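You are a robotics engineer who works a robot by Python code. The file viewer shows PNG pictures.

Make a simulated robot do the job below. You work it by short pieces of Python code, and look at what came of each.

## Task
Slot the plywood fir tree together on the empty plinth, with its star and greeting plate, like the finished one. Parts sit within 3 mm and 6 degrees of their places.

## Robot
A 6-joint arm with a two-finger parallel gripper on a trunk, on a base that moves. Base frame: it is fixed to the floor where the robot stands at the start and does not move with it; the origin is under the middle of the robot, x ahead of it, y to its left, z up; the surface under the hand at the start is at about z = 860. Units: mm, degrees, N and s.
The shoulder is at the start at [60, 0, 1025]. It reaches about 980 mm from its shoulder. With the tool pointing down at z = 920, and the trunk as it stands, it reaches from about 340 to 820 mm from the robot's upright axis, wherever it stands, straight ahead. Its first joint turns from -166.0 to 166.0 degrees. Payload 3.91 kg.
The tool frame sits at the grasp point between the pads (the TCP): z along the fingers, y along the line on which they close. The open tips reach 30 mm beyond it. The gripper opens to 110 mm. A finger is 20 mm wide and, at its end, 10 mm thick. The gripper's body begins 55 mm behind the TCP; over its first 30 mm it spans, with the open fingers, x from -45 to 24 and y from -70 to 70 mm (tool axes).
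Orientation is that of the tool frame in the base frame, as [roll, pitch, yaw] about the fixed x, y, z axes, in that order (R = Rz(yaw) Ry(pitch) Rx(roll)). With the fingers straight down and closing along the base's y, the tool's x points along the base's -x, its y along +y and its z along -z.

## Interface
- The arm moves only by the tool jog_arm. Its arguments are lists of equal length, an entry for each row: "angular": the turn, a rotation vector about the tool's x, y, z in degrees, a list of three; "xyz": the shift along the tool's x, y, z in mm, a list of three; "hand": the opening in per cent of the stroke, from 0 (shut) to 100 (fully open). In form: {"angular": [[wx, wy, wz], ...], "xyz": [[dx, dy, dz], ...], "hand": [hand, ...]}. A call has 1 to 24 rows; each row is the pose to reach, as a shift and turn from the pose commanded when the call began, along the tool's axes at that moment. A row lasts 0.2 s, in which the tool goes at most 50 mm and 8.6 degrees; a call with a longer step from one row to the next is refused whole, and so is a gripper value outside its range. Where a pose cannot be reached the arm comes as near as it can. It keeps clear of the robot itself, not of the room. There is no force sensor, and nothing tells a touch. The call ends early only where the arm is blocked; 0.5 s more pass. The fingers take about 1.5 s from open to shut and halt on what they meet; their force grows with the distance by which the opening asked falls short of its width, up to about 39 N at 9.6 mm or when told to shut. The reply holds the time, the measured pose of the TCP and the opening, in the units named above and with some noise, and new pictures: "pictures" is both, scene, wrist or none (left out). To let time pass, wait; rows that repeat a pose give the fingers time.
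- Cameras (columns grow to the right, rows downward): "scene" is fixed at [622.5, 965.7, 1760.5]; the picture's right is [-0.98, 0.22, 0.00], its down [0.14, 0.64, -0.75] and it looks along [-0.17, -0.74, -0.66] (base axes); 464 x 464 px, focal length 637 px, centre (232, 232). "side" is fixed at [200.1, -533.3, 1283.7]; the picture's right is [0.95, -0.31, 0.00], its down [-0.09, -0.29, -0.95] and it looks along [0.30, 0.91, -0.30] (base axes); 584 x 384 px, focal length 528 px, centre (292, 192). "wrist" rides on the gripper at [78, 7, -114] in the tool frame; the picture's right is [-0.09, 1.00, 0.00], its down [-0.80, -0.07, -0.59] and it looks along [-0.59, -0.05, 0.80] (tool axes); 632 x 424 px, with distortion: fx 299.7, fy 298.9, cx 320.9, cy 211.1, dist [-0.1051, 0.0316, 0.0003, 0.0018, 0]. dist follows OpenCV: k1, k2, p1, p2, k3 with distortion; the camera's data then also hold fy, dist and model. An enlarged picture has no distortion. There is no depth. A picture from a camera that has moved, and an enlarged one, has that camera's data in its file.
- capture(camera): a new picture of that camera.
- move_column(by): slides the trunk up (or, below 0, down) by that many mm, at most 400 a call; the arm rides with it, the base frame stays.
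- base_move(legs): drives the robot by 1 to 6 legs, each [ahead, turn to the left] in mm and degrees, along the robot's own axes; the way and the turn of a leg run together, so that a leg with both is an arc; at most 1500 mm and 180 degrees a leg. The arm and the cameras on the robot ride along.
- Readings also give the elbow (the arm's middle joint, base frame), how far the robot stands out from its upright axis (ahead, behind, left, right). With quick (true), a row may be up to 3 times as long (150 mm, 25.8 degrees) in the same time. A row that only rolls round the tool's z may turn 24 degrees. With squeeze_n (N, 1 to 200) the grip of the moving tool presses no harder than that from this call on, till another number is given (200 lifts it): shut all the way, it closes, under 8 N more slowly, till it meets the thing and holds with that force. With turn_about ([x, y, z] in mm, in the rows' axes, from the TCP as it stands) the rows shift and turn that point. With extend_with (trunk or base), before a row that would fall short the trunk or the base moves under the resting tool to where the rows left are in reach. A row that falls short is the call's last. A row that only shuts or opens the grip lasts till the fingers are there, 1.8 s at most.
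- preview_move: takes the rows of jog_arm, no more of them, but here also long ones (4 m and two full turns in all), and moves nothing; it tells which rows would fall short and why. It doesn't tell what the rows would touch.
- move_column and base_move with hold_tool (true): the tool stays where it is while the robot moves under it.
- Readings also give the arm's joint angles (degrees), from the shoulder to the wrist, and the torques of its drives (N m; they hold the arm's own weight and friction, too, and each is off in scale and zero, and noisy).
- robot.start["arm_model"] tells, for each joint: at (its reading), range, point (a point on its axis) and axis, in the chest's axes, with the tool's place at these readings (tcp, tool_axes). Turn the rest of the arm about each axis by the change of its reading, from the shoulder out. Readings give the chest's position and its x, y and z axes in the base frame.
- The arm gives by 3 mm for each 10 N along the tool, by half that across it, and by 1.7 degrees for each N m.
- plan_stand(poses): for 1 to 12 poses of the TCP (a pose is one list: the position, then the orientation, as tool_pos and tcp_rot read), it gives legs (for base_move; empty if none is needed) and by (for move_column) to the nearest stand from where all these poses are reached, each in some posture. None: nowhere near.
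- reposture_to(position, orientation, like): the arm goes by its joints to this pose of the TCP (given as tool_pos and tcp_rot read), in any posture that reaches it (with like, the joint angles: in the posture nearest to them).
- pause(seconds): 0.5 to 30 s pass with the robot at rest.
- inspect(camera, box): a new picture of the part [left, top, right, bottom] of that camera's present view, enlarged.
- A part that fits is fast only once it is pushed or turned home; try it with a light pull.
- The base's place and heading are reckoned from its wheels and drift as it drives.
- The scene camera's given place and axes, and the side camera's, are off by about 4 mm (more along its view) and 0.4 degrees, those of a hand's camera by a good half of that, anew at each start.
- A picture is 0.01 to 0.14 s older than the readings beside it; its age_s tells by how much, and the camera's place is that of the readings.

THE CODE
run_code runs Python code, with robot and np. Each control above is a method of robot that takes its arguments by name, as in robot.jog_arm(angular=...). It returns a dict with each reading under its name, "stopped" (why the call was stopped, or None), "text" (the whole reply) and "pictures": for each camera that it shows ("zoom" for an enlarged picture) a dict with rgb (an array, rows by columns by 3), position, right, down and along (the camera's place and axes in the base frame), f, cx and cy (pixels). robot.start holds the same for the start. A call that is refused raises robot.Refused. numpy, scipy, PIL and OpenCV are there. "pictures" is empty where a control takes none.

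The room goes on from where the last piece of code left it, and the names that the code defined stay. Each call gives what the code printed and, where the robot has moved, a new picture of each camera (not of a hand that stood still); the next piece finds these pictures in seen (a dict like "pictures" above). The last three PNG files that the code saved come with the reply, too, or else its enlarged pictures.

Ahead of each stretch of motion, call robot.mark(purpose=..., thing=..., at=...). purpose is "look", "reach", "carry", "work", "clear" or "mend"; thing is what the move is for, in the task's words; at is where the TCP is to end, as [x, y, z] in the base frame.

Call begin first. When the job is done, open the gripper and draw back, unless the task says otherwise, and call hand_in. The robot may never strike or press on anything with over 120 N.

Request:
begin()

```text
The code runs in /workdir/runs/start0.
time: 0.0
tool_pos: [317.5, 288.8, 1191.8]
tcp_rot: [180.0, 0.0, -180.0]
grip_width: 110.0
joint angles: [-48.2, -3.1, 0.0, 103.6, 0.0, 79.5, 48.2]
joint torques: [1.03, -9.29, 0.9, -8.17, 0.12, 0.05, -0.08]
elbow: [71.0, 14.1, 1426.0]
trunk travel left (down, up): [-450.0, 160.0]
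robot x, y, heading: [0.4, 0.9, 0.0]
stands out: [373.0, 260.0, 359.0, 263.0]
chest position: [-1.1, 0.6, 1023.4]
chest axes: [[1.0, 0.0, 0.0], [0.0, 1.0, 0.0], [0.0, 0.0, 1.0]]
at 0 s; pictures: scene, wrist, side
```

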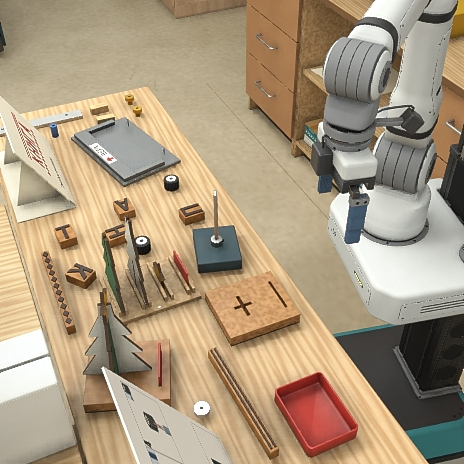

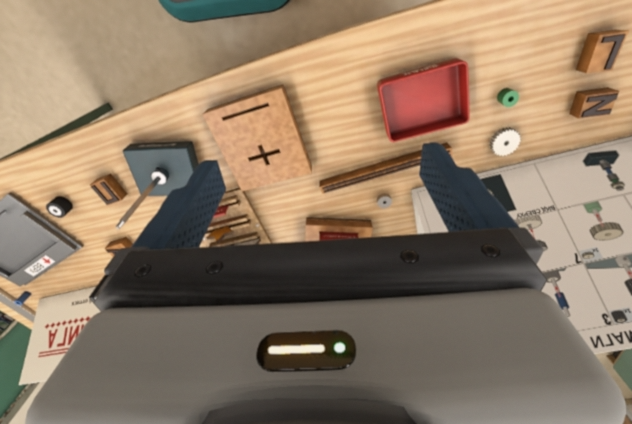

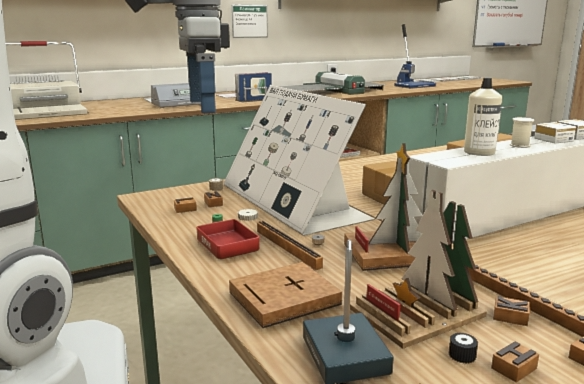

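```python
import numpy as np, cv2
from PIL import Image
print(robot.start.keys())
print(robot.start['arm_model'])
for k,v in robot.start['pictures'].items():
    print(k,{a:b for a,b in v.items() if a!='rgb'})
z1=robot.inspect(camera='side',box=[340,130,500,350])
z2=robot.inspect(camera='scene',box=[70,200,230,420])
z3=robot.inspect(camera='side',box=[220,240,360,340])
for z in (z1,z2,z3):
    p=z['pictures']['zoom']; print(p['rgb'].shape,{a:b for a,b in p.items() if a!='rgb'})
```

```text
dict_keys(['stopped', 'text', 'time', 'tool_pos', 'tcp_rot', 'grip_width', 'joint angles', 'joint torques', 'elbow', 'trunk travel left (down, up)', 'robot x, y, heading', 'stands out', 'chest position', 'chest axes', 'pictures', 'arm_model'])
{'at': [-48.24, -3.07, 0.0, 103.55, -0.01, 79.52, 48.24], 'range': [[-164.0, 164.0], [-84.0, 118.0], [0.0, 0.0], [2.0, 147.0], [-164.0, 164.0], [-115.0, 115.0], [-172.0, 172.0]], 'point': [[60.0, 0.0, -159.8], [60.0, 0.0, 0.2], [55.7, -4.8, 120.0], [70.8, 12.1, 401.6], [153.0, 104.1, 417.2], [317.7, 288.6, 371.5], [317.8, 288.6, 301.5]], 'axis': [[0.0, 0.0, -1.0], [-0.7459, 0.666, 0.0], [0.0, 0.0, 0.0], [-0.7459, 0.666, 0.0], [0.6549, 0.7335, -0.1819], [-0.7459, 0.666, -0.0001], [0.0001, 0.0, -1.0]], 'slides': [False, False, False, False, False, False, False], 'tcp': [317.8, 288.6, 166.5], 'tool_axes': [[-1.0, 0.0, -0.0001], [0.0, 1.0, 0.0], [0.0001, 0.0, -1.0]]}
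scene {'position': array([ 622.5,  965.7, 1760.5]), 'right': array([-0.9754,  0.2202,  0.    ]), 'down': array([ 0.1446,  0.6404, -0.7543]), 'along': array([-0.1661, -0.7358, -0.6565]), 'f': 637.4, 'cx': 232.0, 'cy': 232.0, 'age_s': 0.091}
wrist {'position': array([ 239.5,  294.7, 1305.9]), 'right': array([0.0882, 0.9961, 0.0013]), 'down': array([ 0.8001, -0.0716,  0.5956]), 'along': array([ 0.5934, -0.0515, -0.8033]), 'f': 299.7, 'cx': 320.9, 'cy': 211.1, 'fy': 298.9, 'dist': array([-0.1051,  0.0316,  0.0003,  0.0018,  0.    ]), 'model': 'radial', 'age_s': 0.095}
side {'position': array([ 200.1, -533.3, 1283.7]), 'right': array([ 0.9503, -0.3112,  0.    ]), 'down': array([-0.0949, -0.2897, -0.9524]), 'along': array([ 0.2964,  0.9051, -0.3049]), 'f': 527.5, 'cx': 292.0, 'cy': 192.0, 'age_s': 0.076}
(384, 584, 3) {'position': array([ 200.1, -533.3, 1283.7]), 'right': array([ 0.9503, -0.3112,  0.    ]), 'down': array([-0.0949, -0.2897, -0.9524]), 'along': array([ 0.2964,  0.9051, -0.3049]), 'f': 920.8, 'cx': 74.3, 'cy': 108.2, 'age_s': 0.076}
(464, 464, 3) {'position': array([ 622.5,  965.7, 1760.5]), 'right': array([-0.9754,  0.2202,  0.    ]), 'down': array([ 0.1446,  0.6404, -0.7543]), 'along': array([-0.1661, -0.7358, -0.6565]), 'f': 1344.4, 'cx': 404.9, 'cy': 67.5, 'age_s': 0.091}
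(384, 584, 3) {'position': array([ 200.1, -533.3, 1283.7]), 'right': array([ 0.9503, -0.3112,  0.    ]), 'down': array([-0.0949, -0.2897, -0.9524]), 'along': array([ 0.2964,  0.9051, -0.3049]), 'f': 2025.7, 'cx': 299.7, 'cy': -184.3, 'age_s': 0.076}
at 0 s; pictures: 002_zoom.png, 003_zoom.png, 004_zoom.png
```

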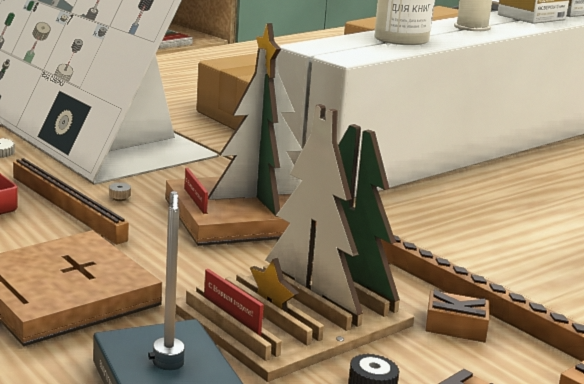

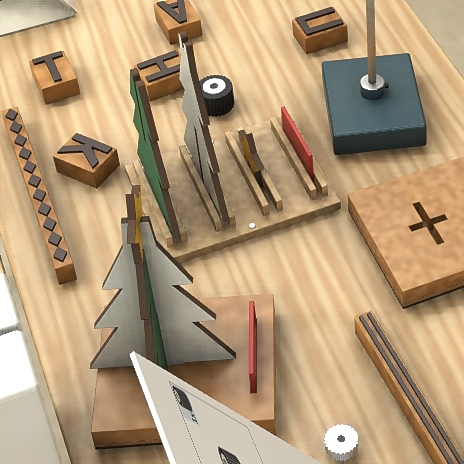

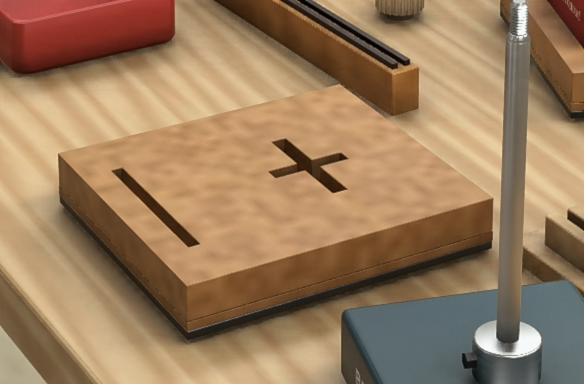

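```python
Z={}
def zoom(name,cam,box,scale=2):
    z=robot.inspect(camera=cam,box=box)['pictures']['zoom']
    Z[name]=z
    im=Image.fromarray(z['rgb'])
    im=im.resize((im.width*scale,im.height*scale),Image.LANCZOS)
    im.save(name+'.png')
    print(name,z['rgb'].shape,z['f'],z['cx'],z['cy'])
    return z
zoom('s_top','side',[385,135,480,225])
zoom('s_mid','side',[390,180,490,260])
zoom('s_bot','side',[355,255,490,350])
```

```text
s_top (384, 584, 3) 2250.7 -307.5 243.2
s_mid (384, 584, 3) 2532.1 -418.4 57.6
s_bot (384, 584, 3) 2132.3 -235.5 -254.7
at 0 s; pictures: s_top.png, s_mid.png, s_bot.png
```

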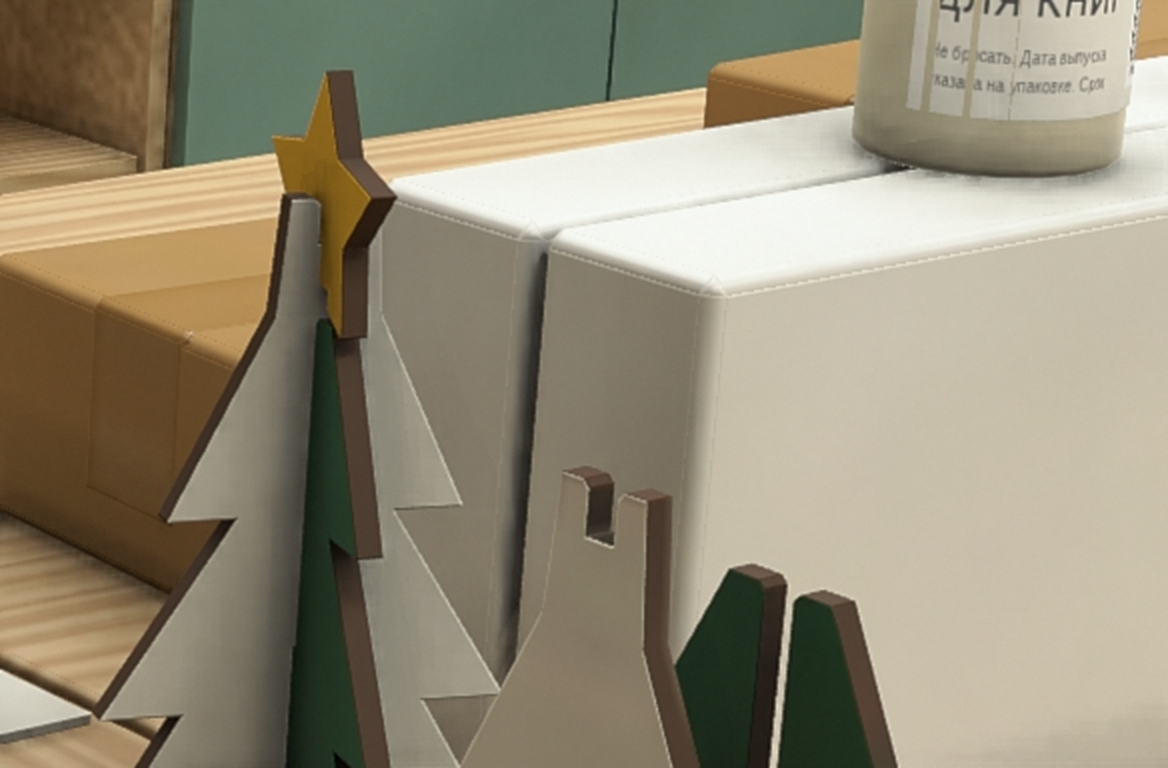

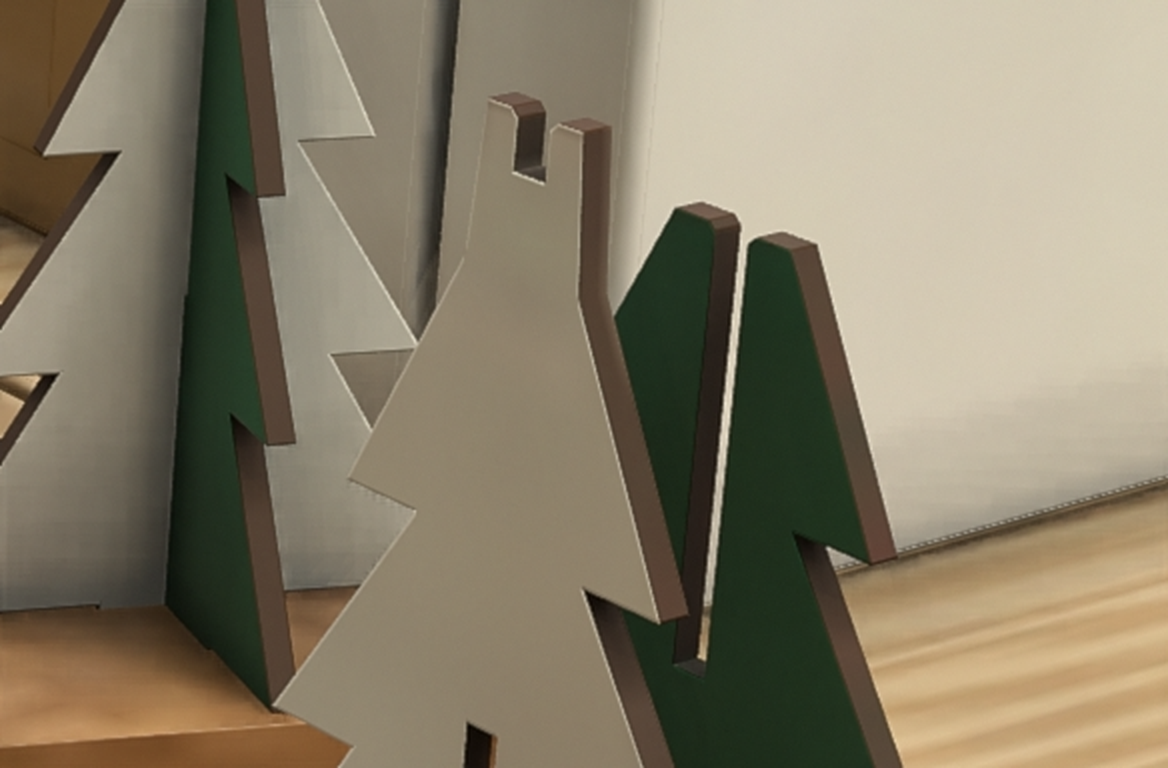

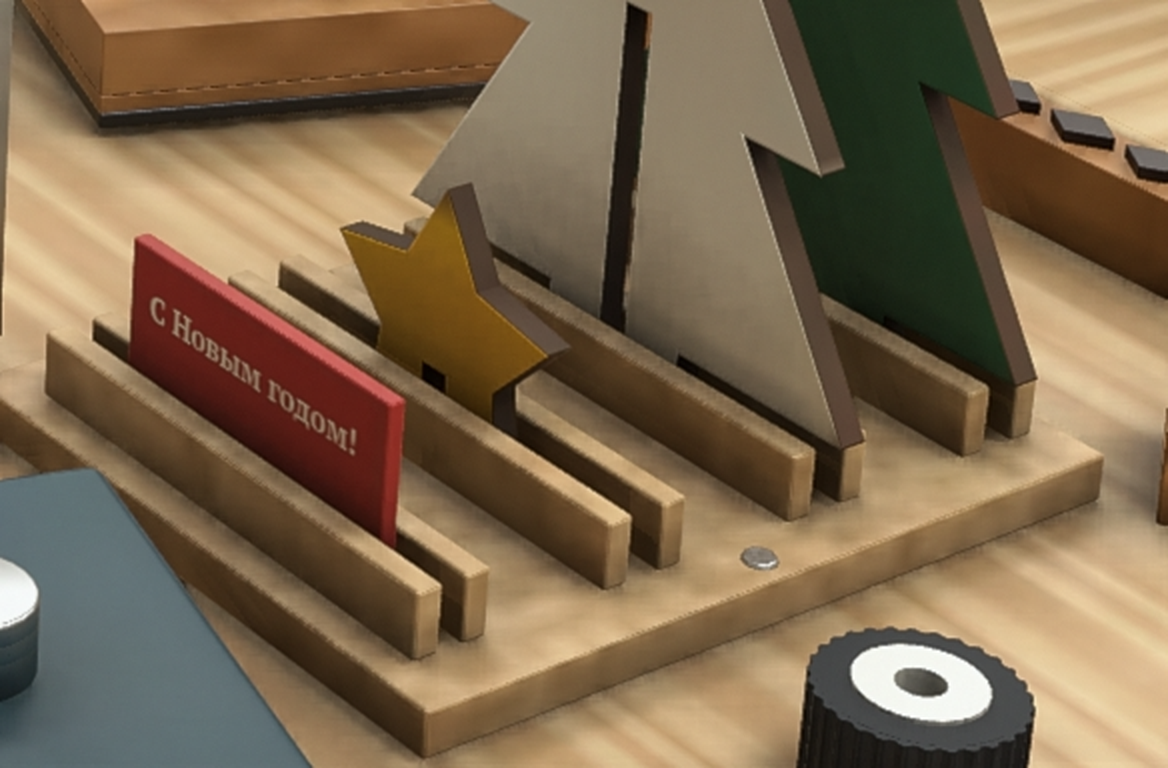

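```python
zoom('c_rack','scene',[95,210,205,320])
zoom('c_plinth','scene',[200,255,305,360])
zoom('c_model','scene',[70,285,200,415])
```

```text
c_rack (464, 464, 3) 2688.7 577.9 92.8
c_plinth (464, 464, 3) 2816.8 141.4 -101.6
c_model (464, 464, 3) 2275.1 578.2 -189.2
at 0 s; pictures: c_rack.png, c_plinth.png, c_model.png
```

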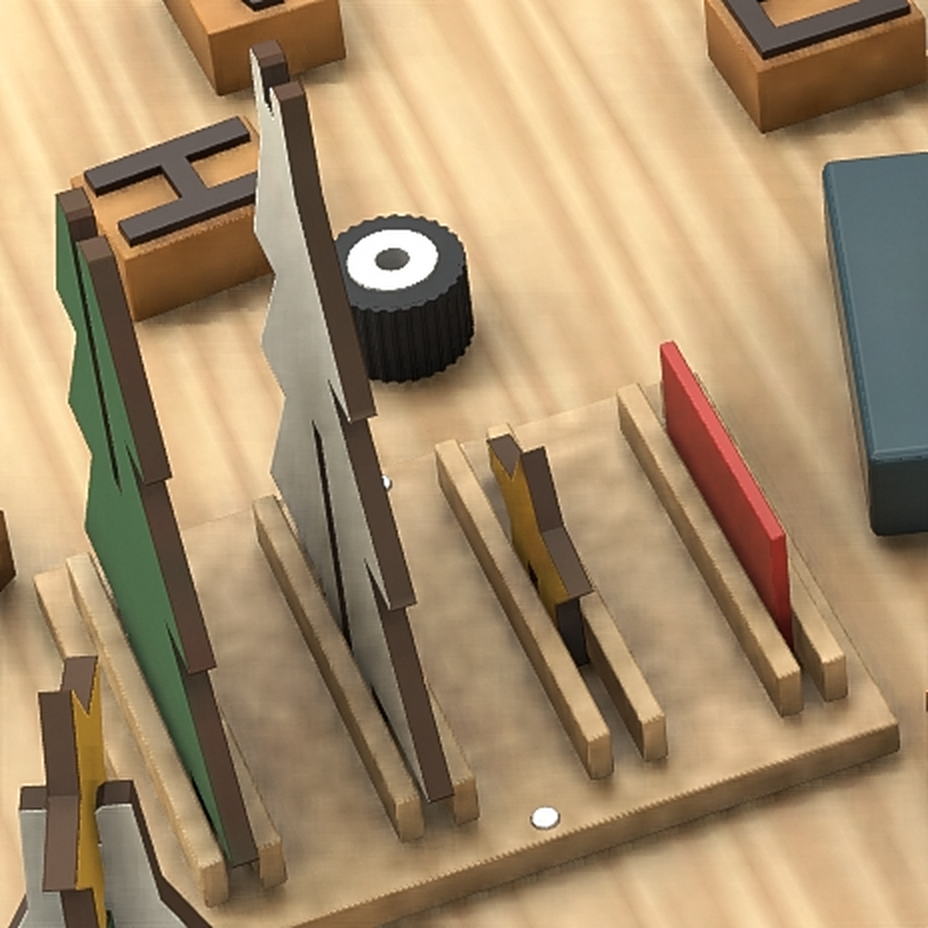

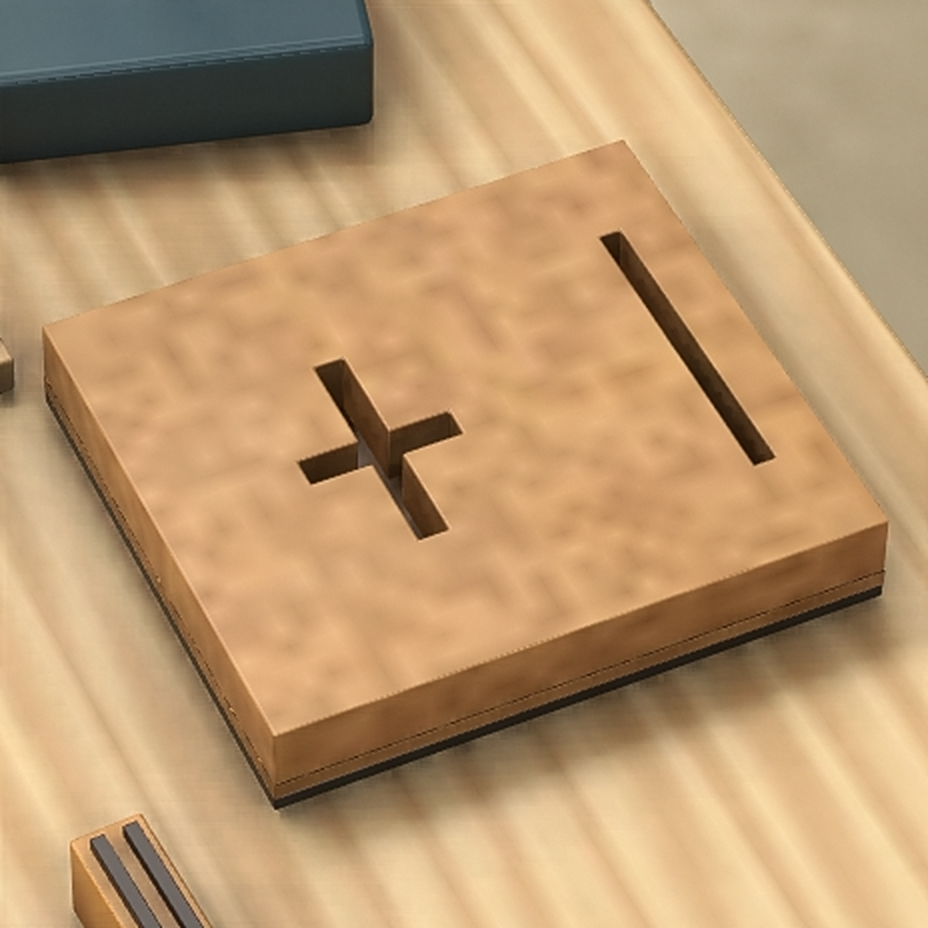

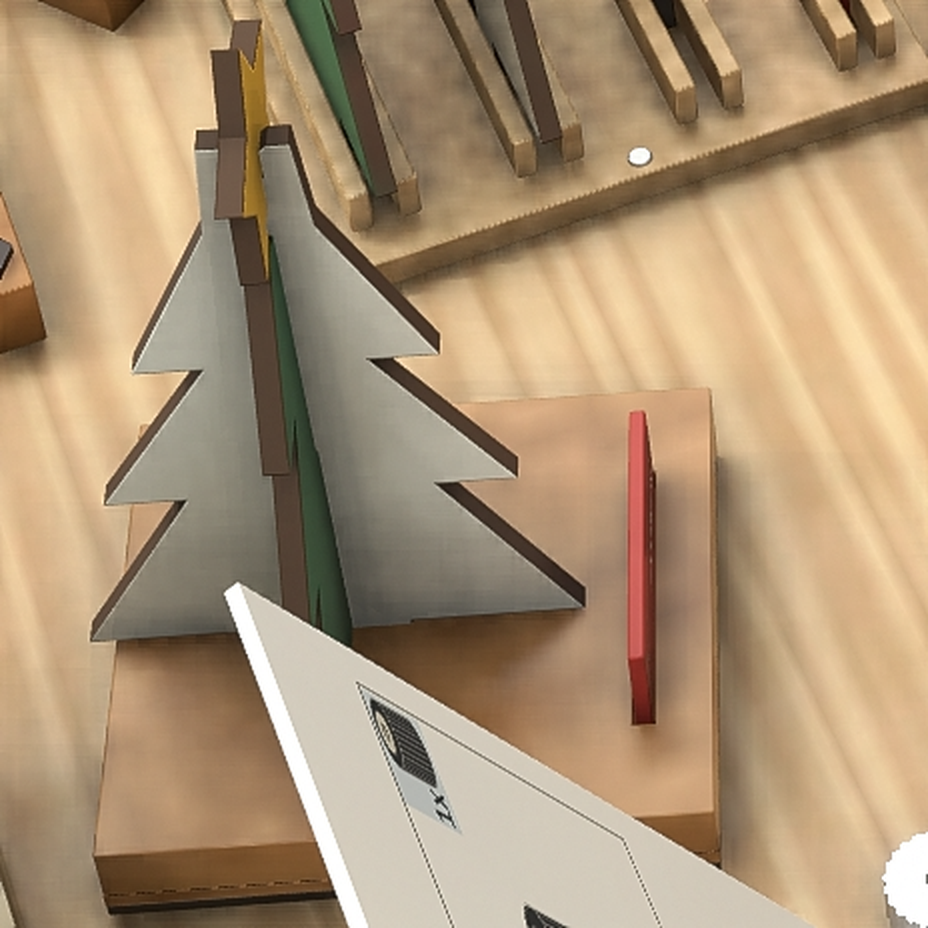

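```python
np.set_printoptions(precision=2,suppress=True,linewidth=160)
Z['s_pl']=z3['pictures']['zoom']
def ray(c,u,v):
    d=np.array(c['along'])+np.array(c['right'])*(u-c['cx'])/c['f']+np.array(c['down'])*(v-c['cy'])/c.get('fy',c['f'])
    return np.array(c['position'],float),d/np.linalg.norm(d)
def tri(*rays):
    A=np.zeros((3,3));b=np.zeros(3)
    for o,d in rays:
        M=np.eye(3)-np.outer(d,d);A+=M;b+=M@o
    p=np.linalg.solve(A,b)
    return p,[np.linalg.norm(np.cross(p-o,d)) for o,d in rays]
def onz(r,z):
    o,d=r;return o+d*(z-o[2])/d[2]
def R2(n,u,v,s=2): return ray(Z[n],u/s,v/s)
pts={'A':((625,141),(187,286)),'B':((887,522),(59,153)),'C':((274,736),(340,85)),'D':((43,328),(493,200)),
'p1':((621,231),(187,247)),'p2':((775,459),(111,170)),'p3':((755,465),(123,168)),'p4':((599,237),(200,244)),
'g1':((344,358),(333,192)),'g2':((448,532),(272,141)),'g3':((420,540),(285,138)),'g4':((314,367),(348,189)),
'w1':((451,411),(274,178)),'w2':((463,432),(268,172)),'w3':((308,485),(342,152)),'w4':((296,461),(349,157))}
for k,(a,b) in pts.items():
    print(k,*tri(R2('c_plinth',*a),R2('s_pl',*b,1)))
print('parts')
for k,a,n,b in [('red top near side',(661,345),'s_bot',(403,402)),('red top far',(785,536),'s_bot',(136,238)),
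  ('white top',(251,48),'s_mid',(610,125)),('white top2',(303,89),'s_mid',(490,99)),
  ('green top',(56,195),'s_mid',(817,244)),('green top2',(110,255),'s_mid',(675,208)),
  ('star top',(545,449),'s_bot',(449,190)),
  ('rack corner',(899,724),'s_bot',(0,400))]:
    print(k,*tri(R2('c_rack',*a),R2(n,*b)))
```

```text
A [360.33 114.28 886.82] [np.float64(7.268395499426537), np.float64(7.268395499426577)]
B [337.24 234.84 887.08] [np.float64(6.901551033796242), np.float64(6.901551033796303)]
C [471.95 259.98 886.39] [np.float64(6.835772168098884), np.float64(6.835772168098987)]
D [495.32 139.28 885.83] [np.float64(6.814138127699095), np.float64(6.814138127699158)]
p1 [368.14 141.31 887.11] [np.float64(6.771759180986643), np.float64(6.771759180986563)]
p2 [354.64 212.76 887.04] [np.float64(6.871670886045199), np.float64(6.871670886045255)]
p3 [359.48 213.22 886.93] [np.float64(7.239678899710309), np.float64(7.239678899710403)]
p4 [373.38 141.92 887.11] [np.float64(6.898628153904498), np.float64(6.89862815390459)]
g1 [435.37 164.11 887.34] [np.float64(6.974724722646495), np.float64(6.974724722646429)]
g2 [425.71 216.27 886.87] [np.float64(7.020025026880827), np.float64(7.020025026880843)]
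g3 [431.82 217.07 886.9 ] [np.float64(7.010462887910182), np.float64(7.010462887910122)]
g4 [442.1  164.93 887.1 ] [np.float64(6.9942077622643115), np.float64(6.9942077622644145)]
w1 [416.73 183.93 887.  ] [np.float64(6.750785551119434), np.float64(6.7507855511194235)]
w2 [415.87 190.08 886.83] [np.float64(6.932409146451168), np.float64(6.932409146450985)]
w3 [450.72 196.95 886.81] [np.float64(6.976562390937405), np.float64(6.976562390937477)]
w4 [451.69 190.48 887.47] [np.float64(6.866555755358165), np.float64(6.866555755358221)]
parts
red top near side [538.03  38.3  910.44] [np.float64(6.701073563269343), np.float64(6.701073563269143)]
red top far [520.86 107.35 910.36] [np.float64(6.877614344843055), np.float64(6.877614344843171)]
white top [ 621.03   80.8  1050.79] [np.float64(6.109342908587957), np.float64(6.109342908587858)]
white top2 [ 611.57   97.45 1051.07] [np.float64(5.625582892449239), np.float64(5.625582892449313)]
green top [ 665.03   87.8  1024.87] [np.float64(6.112050456645392), np.float64(6.1120504566456315)]
green top2 [ 655.17  109.96 1024.93] [np.float64(5.6107772110847645), np.float64(5.610777211084927)]
star top [570.3   81.41 924.38] [np.float64(6.9364206964147535), np.float64(6.93642069641454)]
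rack corner [502.55 129.39 867.85] [np.float64(9.010496699583602), np.float64(9.01049669958372)]
at 0 s; pictures: none, as the robot has not moved
```

```python
zoom('c_grip','scene',[300,160,390,250])
zoom('s_grip','side',[150,40,260,120])
zoom('w_pl','wrist',[190,75,340,195])
```

```text
c_grip (464, 464, 3) 3286.2 -350.6 371.2
s_grip (384, 584, 3) 2532.1 709.6 729.6
w_pl (421, 632, 3) 999.3 511.7 475.0
at 0 s; pictures: c_grip.png, s_grip.png, w_pl.png
```

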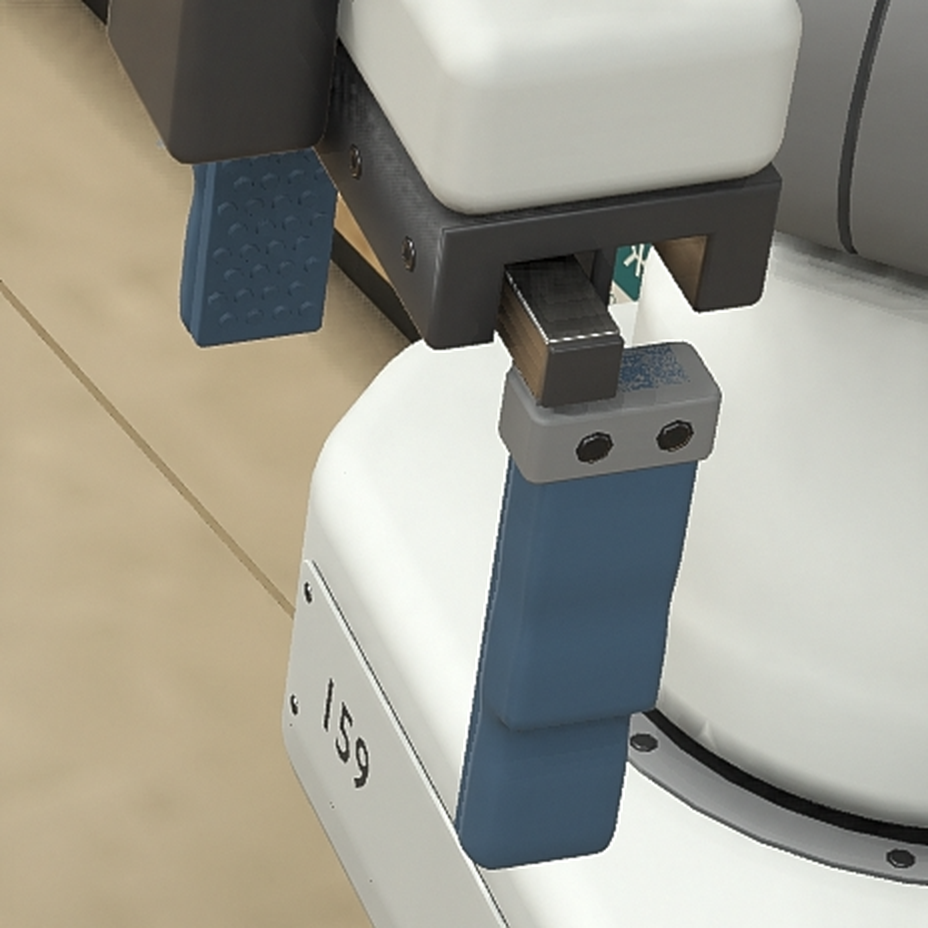

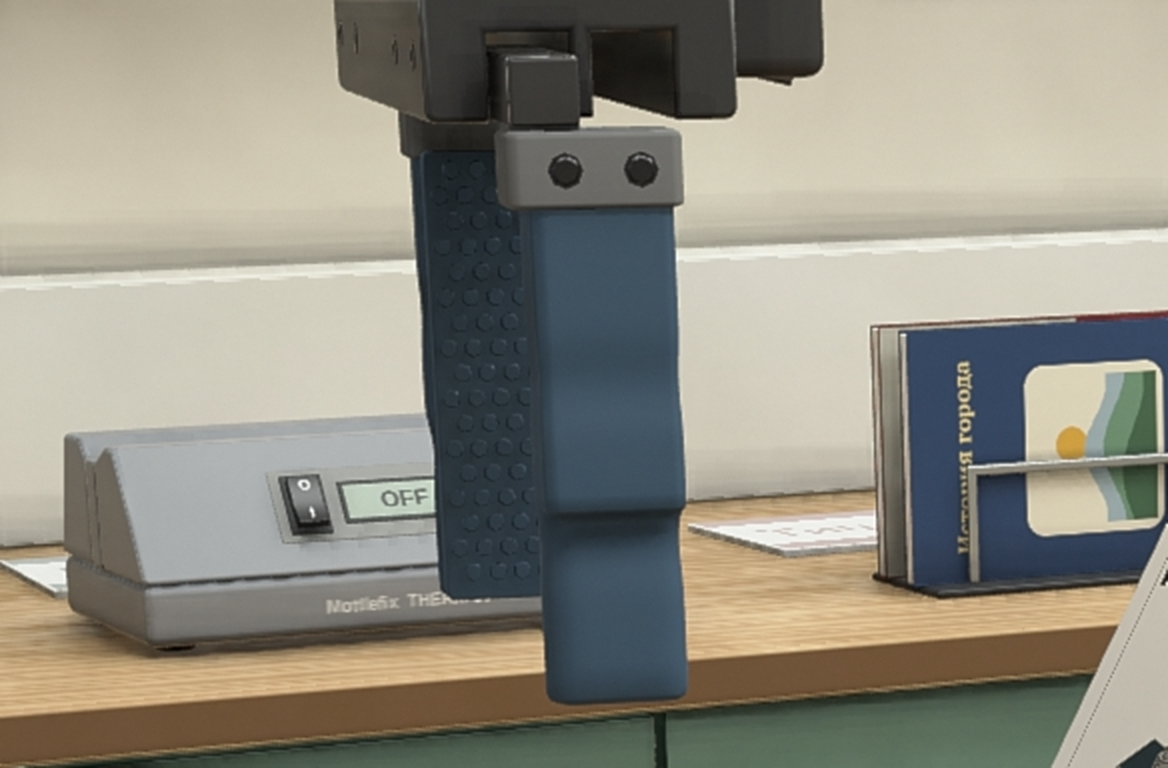

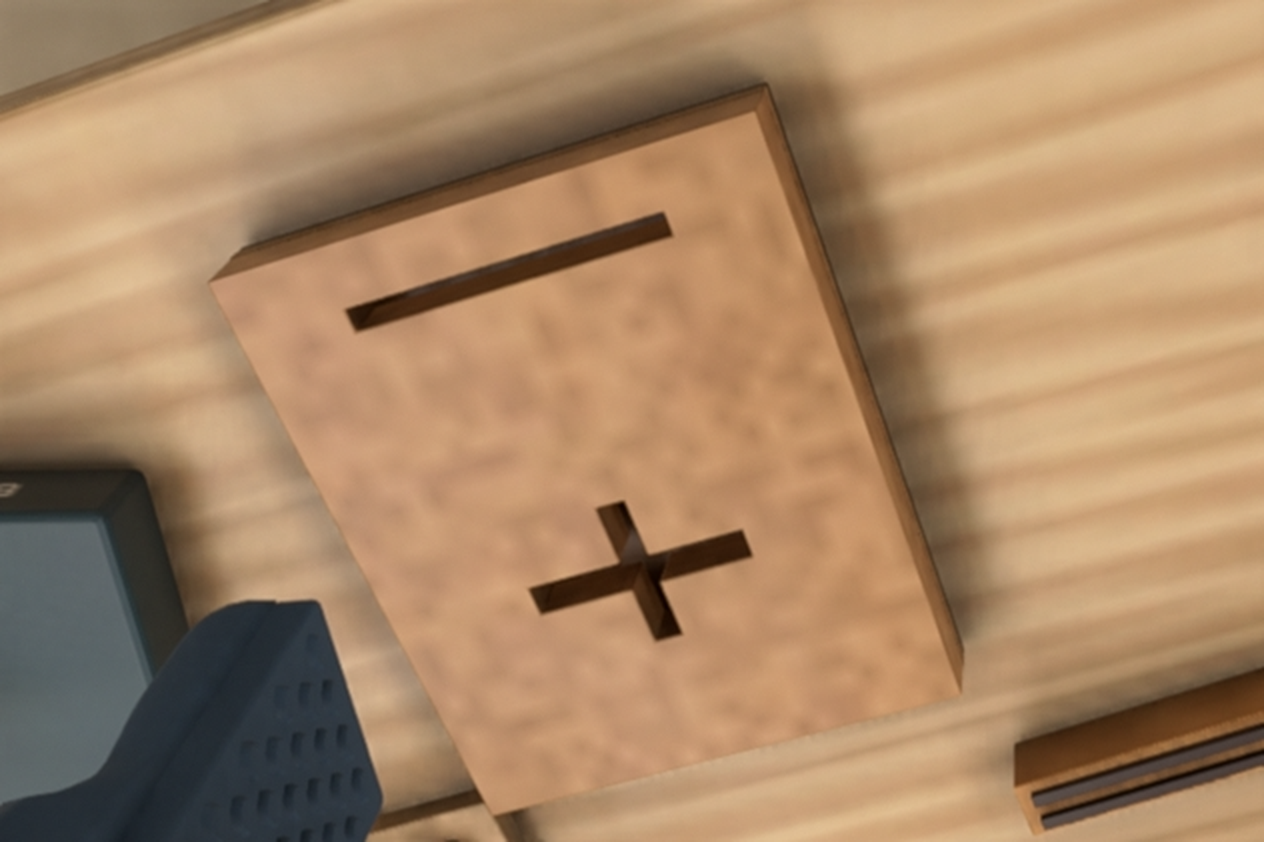

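```python
from scipy.spatial.transform import Rotation as Rot
from scipy.optimize import least_squares
def camname(n): return {'c':'scene','s':'side','w':'wrist'}[n[0]]
CAL={'scene':np.zeros(6),'side':np.zeros(6),'wrist':np.zeros(6)}
def campose(c,d):
    R=np.array([c['right'],c['down'],c['along']],float).T
    U,_,Vt=np.linalg.svd(R);R=U@Vt
    p=np.array(c['position'],float)+R@d[:3]
    return p,R@Rot.from_rotvec(np.radians(d[3:6])).as_matrix()
def proj(n,P,cal=None):
    cal=cal or CAL
    c=Z[n];p,R=campose(c,cal[camname(n)])
    q=(np.atleast_2d(P)-p)@R
    return np.c_[c['cx']+c['f']*q[:,0]/q[:,2],c['cy']+c.get('fy',c['f'])*q[:,1]/q[:,2]]
def cray(n,u,v,s=2):
    c=Z[n];p,R=campose(c,CAL[camname(n)])
    d=R@np.array([(u/s-c['cx'])/c['f'],(v/s-c['cy'])/c.get('fy',c['f']),1]);return p,d/np.linalg.norm(d)
T0=np.array(robot.start['tool_pos'])
print({a:b for a,b in Z['w_pl'].items() if a!='rgb'})
for n in ('c_grip','s_grip','w_pl'):
    print(n)
    for sy in (-1,1):
        for yy in (55,65):
            print(sy*yy,proj(n,[T0+[-10,sy*yy,-30],T0+[10,sy*yy,-30]]).ravel()*2)
```

```text
{'position': array([ 239.5,  294.7, 1305.9]), 'right': array([0.09, 1.  , 0.  ]), 'down': array([ 0.8 , -0.07,  0.6 ]), 'along': array([ 0.59, -0.05, -0.8 ]), 'f': 999.3, 'cx': 511.7, 'cy': 475.0, 'age_s': 0.095}
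c_grip
-55 [274.72 323.95 147.27 341.91]
-65 [252.87 284.59 126.3  302.29]
55 [538.51 799.17 400.57 820.51]
65 [564.86 846.63 425.87 868.32]
s_grip
-55 [512.46 687.29 644.58 680.75]
-65 [522.48 697.48 656.09 690.78]
55 [416.16 589.31 533.8  584.18]
65 [408.5  581.51 524.97 576.49]
w_pl
-55 [334.96 610.38 403.31 820.84]
-65 [212.56 620.43 289.17 829.57]
55 [1735.52  495.34 1705.75  721.26]
65 [1867.98  484.46 1828.59  711.87]
at 0 s; pictures: none, as the robot has not moved
```

```python
def Rz(a): return Rot.from_euler('z',a,degrees=True).as_matrix()
# plinth local frame: origin cross centre on top, u (x) away from plate slot, v (y) along green slot
def plinth_pts(q):
    x,y,z,yaw,u0,u1,hv,gl,gw,wl,ww,pu,pl,pw=q
    L={'A':(u0,-hv),'B':(u0,hv),'C':(u1,hv),'D':(u1,-hv),
       'p1':(pu-pw/2,-pl/2),'p2':(pu-pw/2,pl/2),'p3':(pu+pw/2,pl/2),'p4':(pu+pw/2,-pl/2),
       'g1':(-gw/2,-gl/2),'g2':(-gw/2,gl/2),'g3':(gw/2,gl/2),'g4':(gw/2,-gl/2),
       'w1':(-wl/2,-ww/2),'w2':(-wl/2,ww/2),'w3':(wl/2,ww/2),'w4':(wl/2,-ww/2),
       'i1':(-gw/2,-ww/2),'i2':(-gw/2,ww/2),'i3':(gw/2,ww/2),'i4':(gw/2,-ww/2)}
    R=Rz(yaw)
    return {k:np.array([x,y,z])+R@np.array([a,b,0]) for k,(a,b) in L.items()}
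wp={'A':(210,284),'B':(756,110),'C':(961,693),'D':(494,815),'p1':(345,310),'p2':(664,211),'p3':(673,236),'p4':(356,332),
'g1':(528,590),'g2':(743,529),'g3':(752,556),'g4':(540,615),'w1':(596,508),'w2':(624,500),'w3':(682,634),'w4':(655,641)}
obs=[]
for k,(a,b) in pts.items():
    obs+= [('c_plinth',k,np.array(a)/2),('s_pl',k,np.array(b,float)),('w_pl',k,np.array(wp[k])/2)]
gobs=[('c_grip',[-10,-55,-30],(320,330)),('c_grip',[10,-55,-30],(197,348)),('c_grip',[0,63,-30],(547,861)),
('s_grip',[0,-63,-30],(621,701)),('s_grip',[-10,55,-30],(448,599)),('w_pl',[-10,-55,-30],(318,601)),('w_pl',[10,-55,-30],(385,808))]
tp=[('c_rack',(661,345),'s_bot',(403,402)),('c_rack',(785,536),'s_bot',(136,238)),('c_rack',(251,50),'s_mid',(610,125)),('c_rack',(56,195),'s_mid',(817,244)),('c_rack',(545,449),'s_bot',(449,190))]
SIG={'scene':np.array([3,3,5,.3,.3,.3]),'side':np.array([3,3,5,.3,.3,.3]),'wrist':np.array([1.5,1.5,2.5,.17,.17,.17])}
def unpack(x): return {'scene':x[0:6],'side':x[6:12],'wrist':x[12:18]}
def res(x):
    cal=unpack(x);P=plinth_pts(x[18:32]);r=[]
    for n,k,uv in obs: r+=list((proj(n,P[k],cal)[0]-uv)/0.7)
    for n,o,uv in gobs: r+=list((proj(n,T0+o,cal)[0]-np.array(uv)/2)/2)
    for i,(n1,a,n2,b) in enumerate(tp):
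        X=x[32+3*i:35+3*i]
        r+=list((proj(n1,X,cal)[0]-np.array(a)/2)/1.5)+list((proj(n2,X,cal)[0]-np.array(b)/2)/1.5)
    for k in cal: r+=list(cal[k]/SIG[k])
    return np.array(r)
x0=np.r_[np.zeros(18),433,190,887,10.7,-83,54,61,53,6.6,35.5,6.6,-71,72,5.2,538,38,910,520,107,910,621,80,1050,665,87,1024,570,81,924]
s=least_squares(res,x0);x=s.x
CAL.update({k:v.copy() for k,v in unpack(x).items()});PQ=x[18:32].copy()
print(CAL);print(PQ);print(x[32:].reshape(-1,3));print(s.cost,len(s.fun));print(s.fun[96:])
print(np.sqrt(np.diag(np.linalg.inv(s.jac.T@s.jac))))
```

```text
{'scene': array([-1.91, -3.  ,  2.36, -0.1 , -0.29,  0.08]), 'side': array([-2.61, -1.26,  3.22,  0.04, -0.22, -0.  ]), 'wrist': array([ 1.77,  0.5 , -0.86, -0.19, -0.04, -0.05])}
[435.21 191.38 889.14  11.24 -86.47  50.8   60.89  52.63   6.6   35.26   6.45 -71.06  72.1    5.12]
[[ 540.28   41.83  912.69]
 [ 522.73  110.15  912.73]
 [ 623.38   86.43 1053.23]
 [ 667.1    93.16 1027.6 ]
 [ 572.37   85.04  926.82]]
36.87261794881543 148
[ 0.97  0.01 -0.25  0.09 -1.13 -0.89  0.1  -0.03  0.04 -0.43  0.03 -0.58  0.61  0.14 -0.03 -0.01 -0.02  0.01 -0.15 -0.04 -0.13  0.03 -0.33 -0.18 -0.24  0.11
 -0.1  -0.06 -0.08  0.04 -0.5  -0.18 -0.41  0.12 -0.64 -1.    0.47 -0.33 -0.98  0.25 -0.87 -0.42  0.64  0.12 -0.73 -0.    1.18  0.33 -0.34 -1.11 -0.25 -0.29]
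[1.85 1.74 3.35 0.1  0.1  0.1  1.77 1.53 2.82 0.1  0.12 0.08 0.52 0.41 0.88 0.09 0.13 0.11 0.62 0.74 1.06 0.11 0.32 0.23 0.23 0.28 0.19 0.22 0.22 0.26 0.32
 0.17 1.09 1.33 1.16 1.   1.19 1.13 1.25 1.37 0.79 1.39 1.38 0.86 1.15 1.28 1.11]
at 0 s; pictures: none, as the robot has not moved
```

```python
from PIL import ImageDraw
BASE={'scene':robot.start['pictures']['scene'],'side':robot.start['pictures']['side']}
def zoomat(name,P,mag=6,save=False,wrist=None):
    cam=camname(name)
    if cam=='wrist':
        c=wrist;W,H=632,424
        p,R=campose(c,CAL[cam]);q=(np.array(P,float)-p)@R
        uv,_=cv2.projectPoints(q.reshape(1,3),np.zeros(3),np.zeros(3),np.array([[c['f'],0,c['cx']],[0,c['fy'],c['cy']],[0,0,1]]),np.array(c['dist']))
        u,v=uv.ravel()
    else:
        Z[name]=BASE[cam];u,v=proj(name,np.array(P,float))[0];W,H=(464,464) if cam=='scene' else (584,384)
    w,h=W/mag,H/mag
    l=min(max(u-w/2,0),W-w);t=min(max(v-h/2,0),H-h)
    z=robot.inspect(camera=cam,box=[int(round(l)),int(round(t)),int(round(l))+int(round(w)),int(round(t))+int(round(h))])['pictures']['zoom']
    Z[name]=z
    if save: show(name)
    return z
def show(name,scale=2,fn=None):
    im=Image.fromarray(Z[name]['rgb']);im.resize((im.width*scale,im.height*scale),Image.LANCZOS).save((fn or name)+'.png')
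def rectify(names,O,ex,ey,xr,yr,ppm=6,grid=10):
    xs=np.arange(xr[0],xr[1],1/ppm)+.5/ppm;ys=np.arange(yr[1],yr[0],-1/ppm)-.5/ppm
    X,Y=np.meshgrid(xs,ys);P=np.array(O)+X.reshape(-1,1)*np.array(ex)+Y.reshape(-1,1)*np.array(ey)
    out=np.zeros(X.shape+(3,),np.uint8)
    for n in names:
        uv=(proj(n,P)-.5).reshape(X.shape+(2,)).astype(np.float32);im=Z[n]['rgb']
        w=cv2.remap(im,uv[...,0],uv[...,1],cv2.INTER_CUBIC)
        m=(uv[...,0]>0)&(uv[...,1]>0)&(uv[...,0]<im.shape[1]-1)&(uv[...,1]<im.shape[0]-1)
        out[m]=w[m]
    im=Image.fromarray(out);d=ImageDraw.Draw(im,'RGBA')
    if grid:
        for g in np.arange(np.ceil(xr[0]/grid)*grid,xr[1],grid):
            px=(g-xr[0])*ppm;d.line([px,0,px,im.height],fill=(0,255,255,70));d.text((px+1,1),'%g'%g,fill=(0,0,255))
        for g in np.arange(np.ceil(yr[0]/grid)*grid,yr[1],grid):
            py=(yr[1]-g)*ppm;d.line([0,py,im.width,py],fill=(0,255,255,70));d.text((1,py+1),'%g'%g,fill=(0,0,255))
    return im
zoomat('s_r1',[625,95,1020]);zoomat('s_r2',[625,95,945]);zoomat('s_r3',[635,85,885]);zoomat('s_r4',[555,80,895]);zoomat('s_r5',[660,100,985])
zoomat('c_r1',[640,95,1010]);zoomat('c_r2',[640,100,915]);zoomat('c_r3',[555,85,895])
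Z['s_all']=z1['pictures']['zoom']
ry=14.3;n=Rz(ry)@[1,0,0];t=Rz(ry)@[0,1,0]
for k,P in [('white back',x[38:41]),('green back',x[41:44]),('star front',x[44:47]),('red back',x[32:35]),('red front',x[35:38])]: print(k,P@n,P@t,P[2])
vc=(x[32:35]@t+x[35:38]@t)/2
im1=rectify(['s_all','s_r1','s_r2','s_r3'],n*(x[38:41]@n-6)+t*vc,-t,[0,0,1],(-70,70),(860,1060),5)
im2=rectify(['s_all','s_r1','s_r2','s_r3','s_r5'],n*(x[41:44]@n-6)+t*vc,-t,[0,0,1],(-70,70),(860,1060),5)
o=Image.new('RGB',(im1.width*2,im1.height));o.paste(im1,(0,0));o.paste(im2,(im1.width,0));o.save('rect1.png')
im1=rectify(['s_all','s_r4'],n*(x[44:47]@n)+t*vc,-t,[0,0,1],(-50,50),(865,935),7)
im2=rectify(['s_all','s_r4'],n*(x[35:38]@n)+t*vc,-t,[0,0,1],(-50,50),(865,935),7)
o=Image.new('RGB',(im1.width*2,im1.height));o.paste(im1,(0,0));o.paste(im2,(im1.width,0));o.save('rect2.png')
show('s_r4')
```

```text
white back 625.4166737001661 -70.22193463967652 1053.2268974950025
green back 669.4381205609631 -74.5025005763187 1027.5961693746783
star front 575.6393416588794 -58.96501912052912 926.8246909916592
red back 533.8715976217655 -92.91430592582391 912.6943807950746
red front 533.7427530661396 -22.374604934970954 912.7329839072294
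at 0 s; pictures: rect1.png, rect2.png, s_r4.png
```

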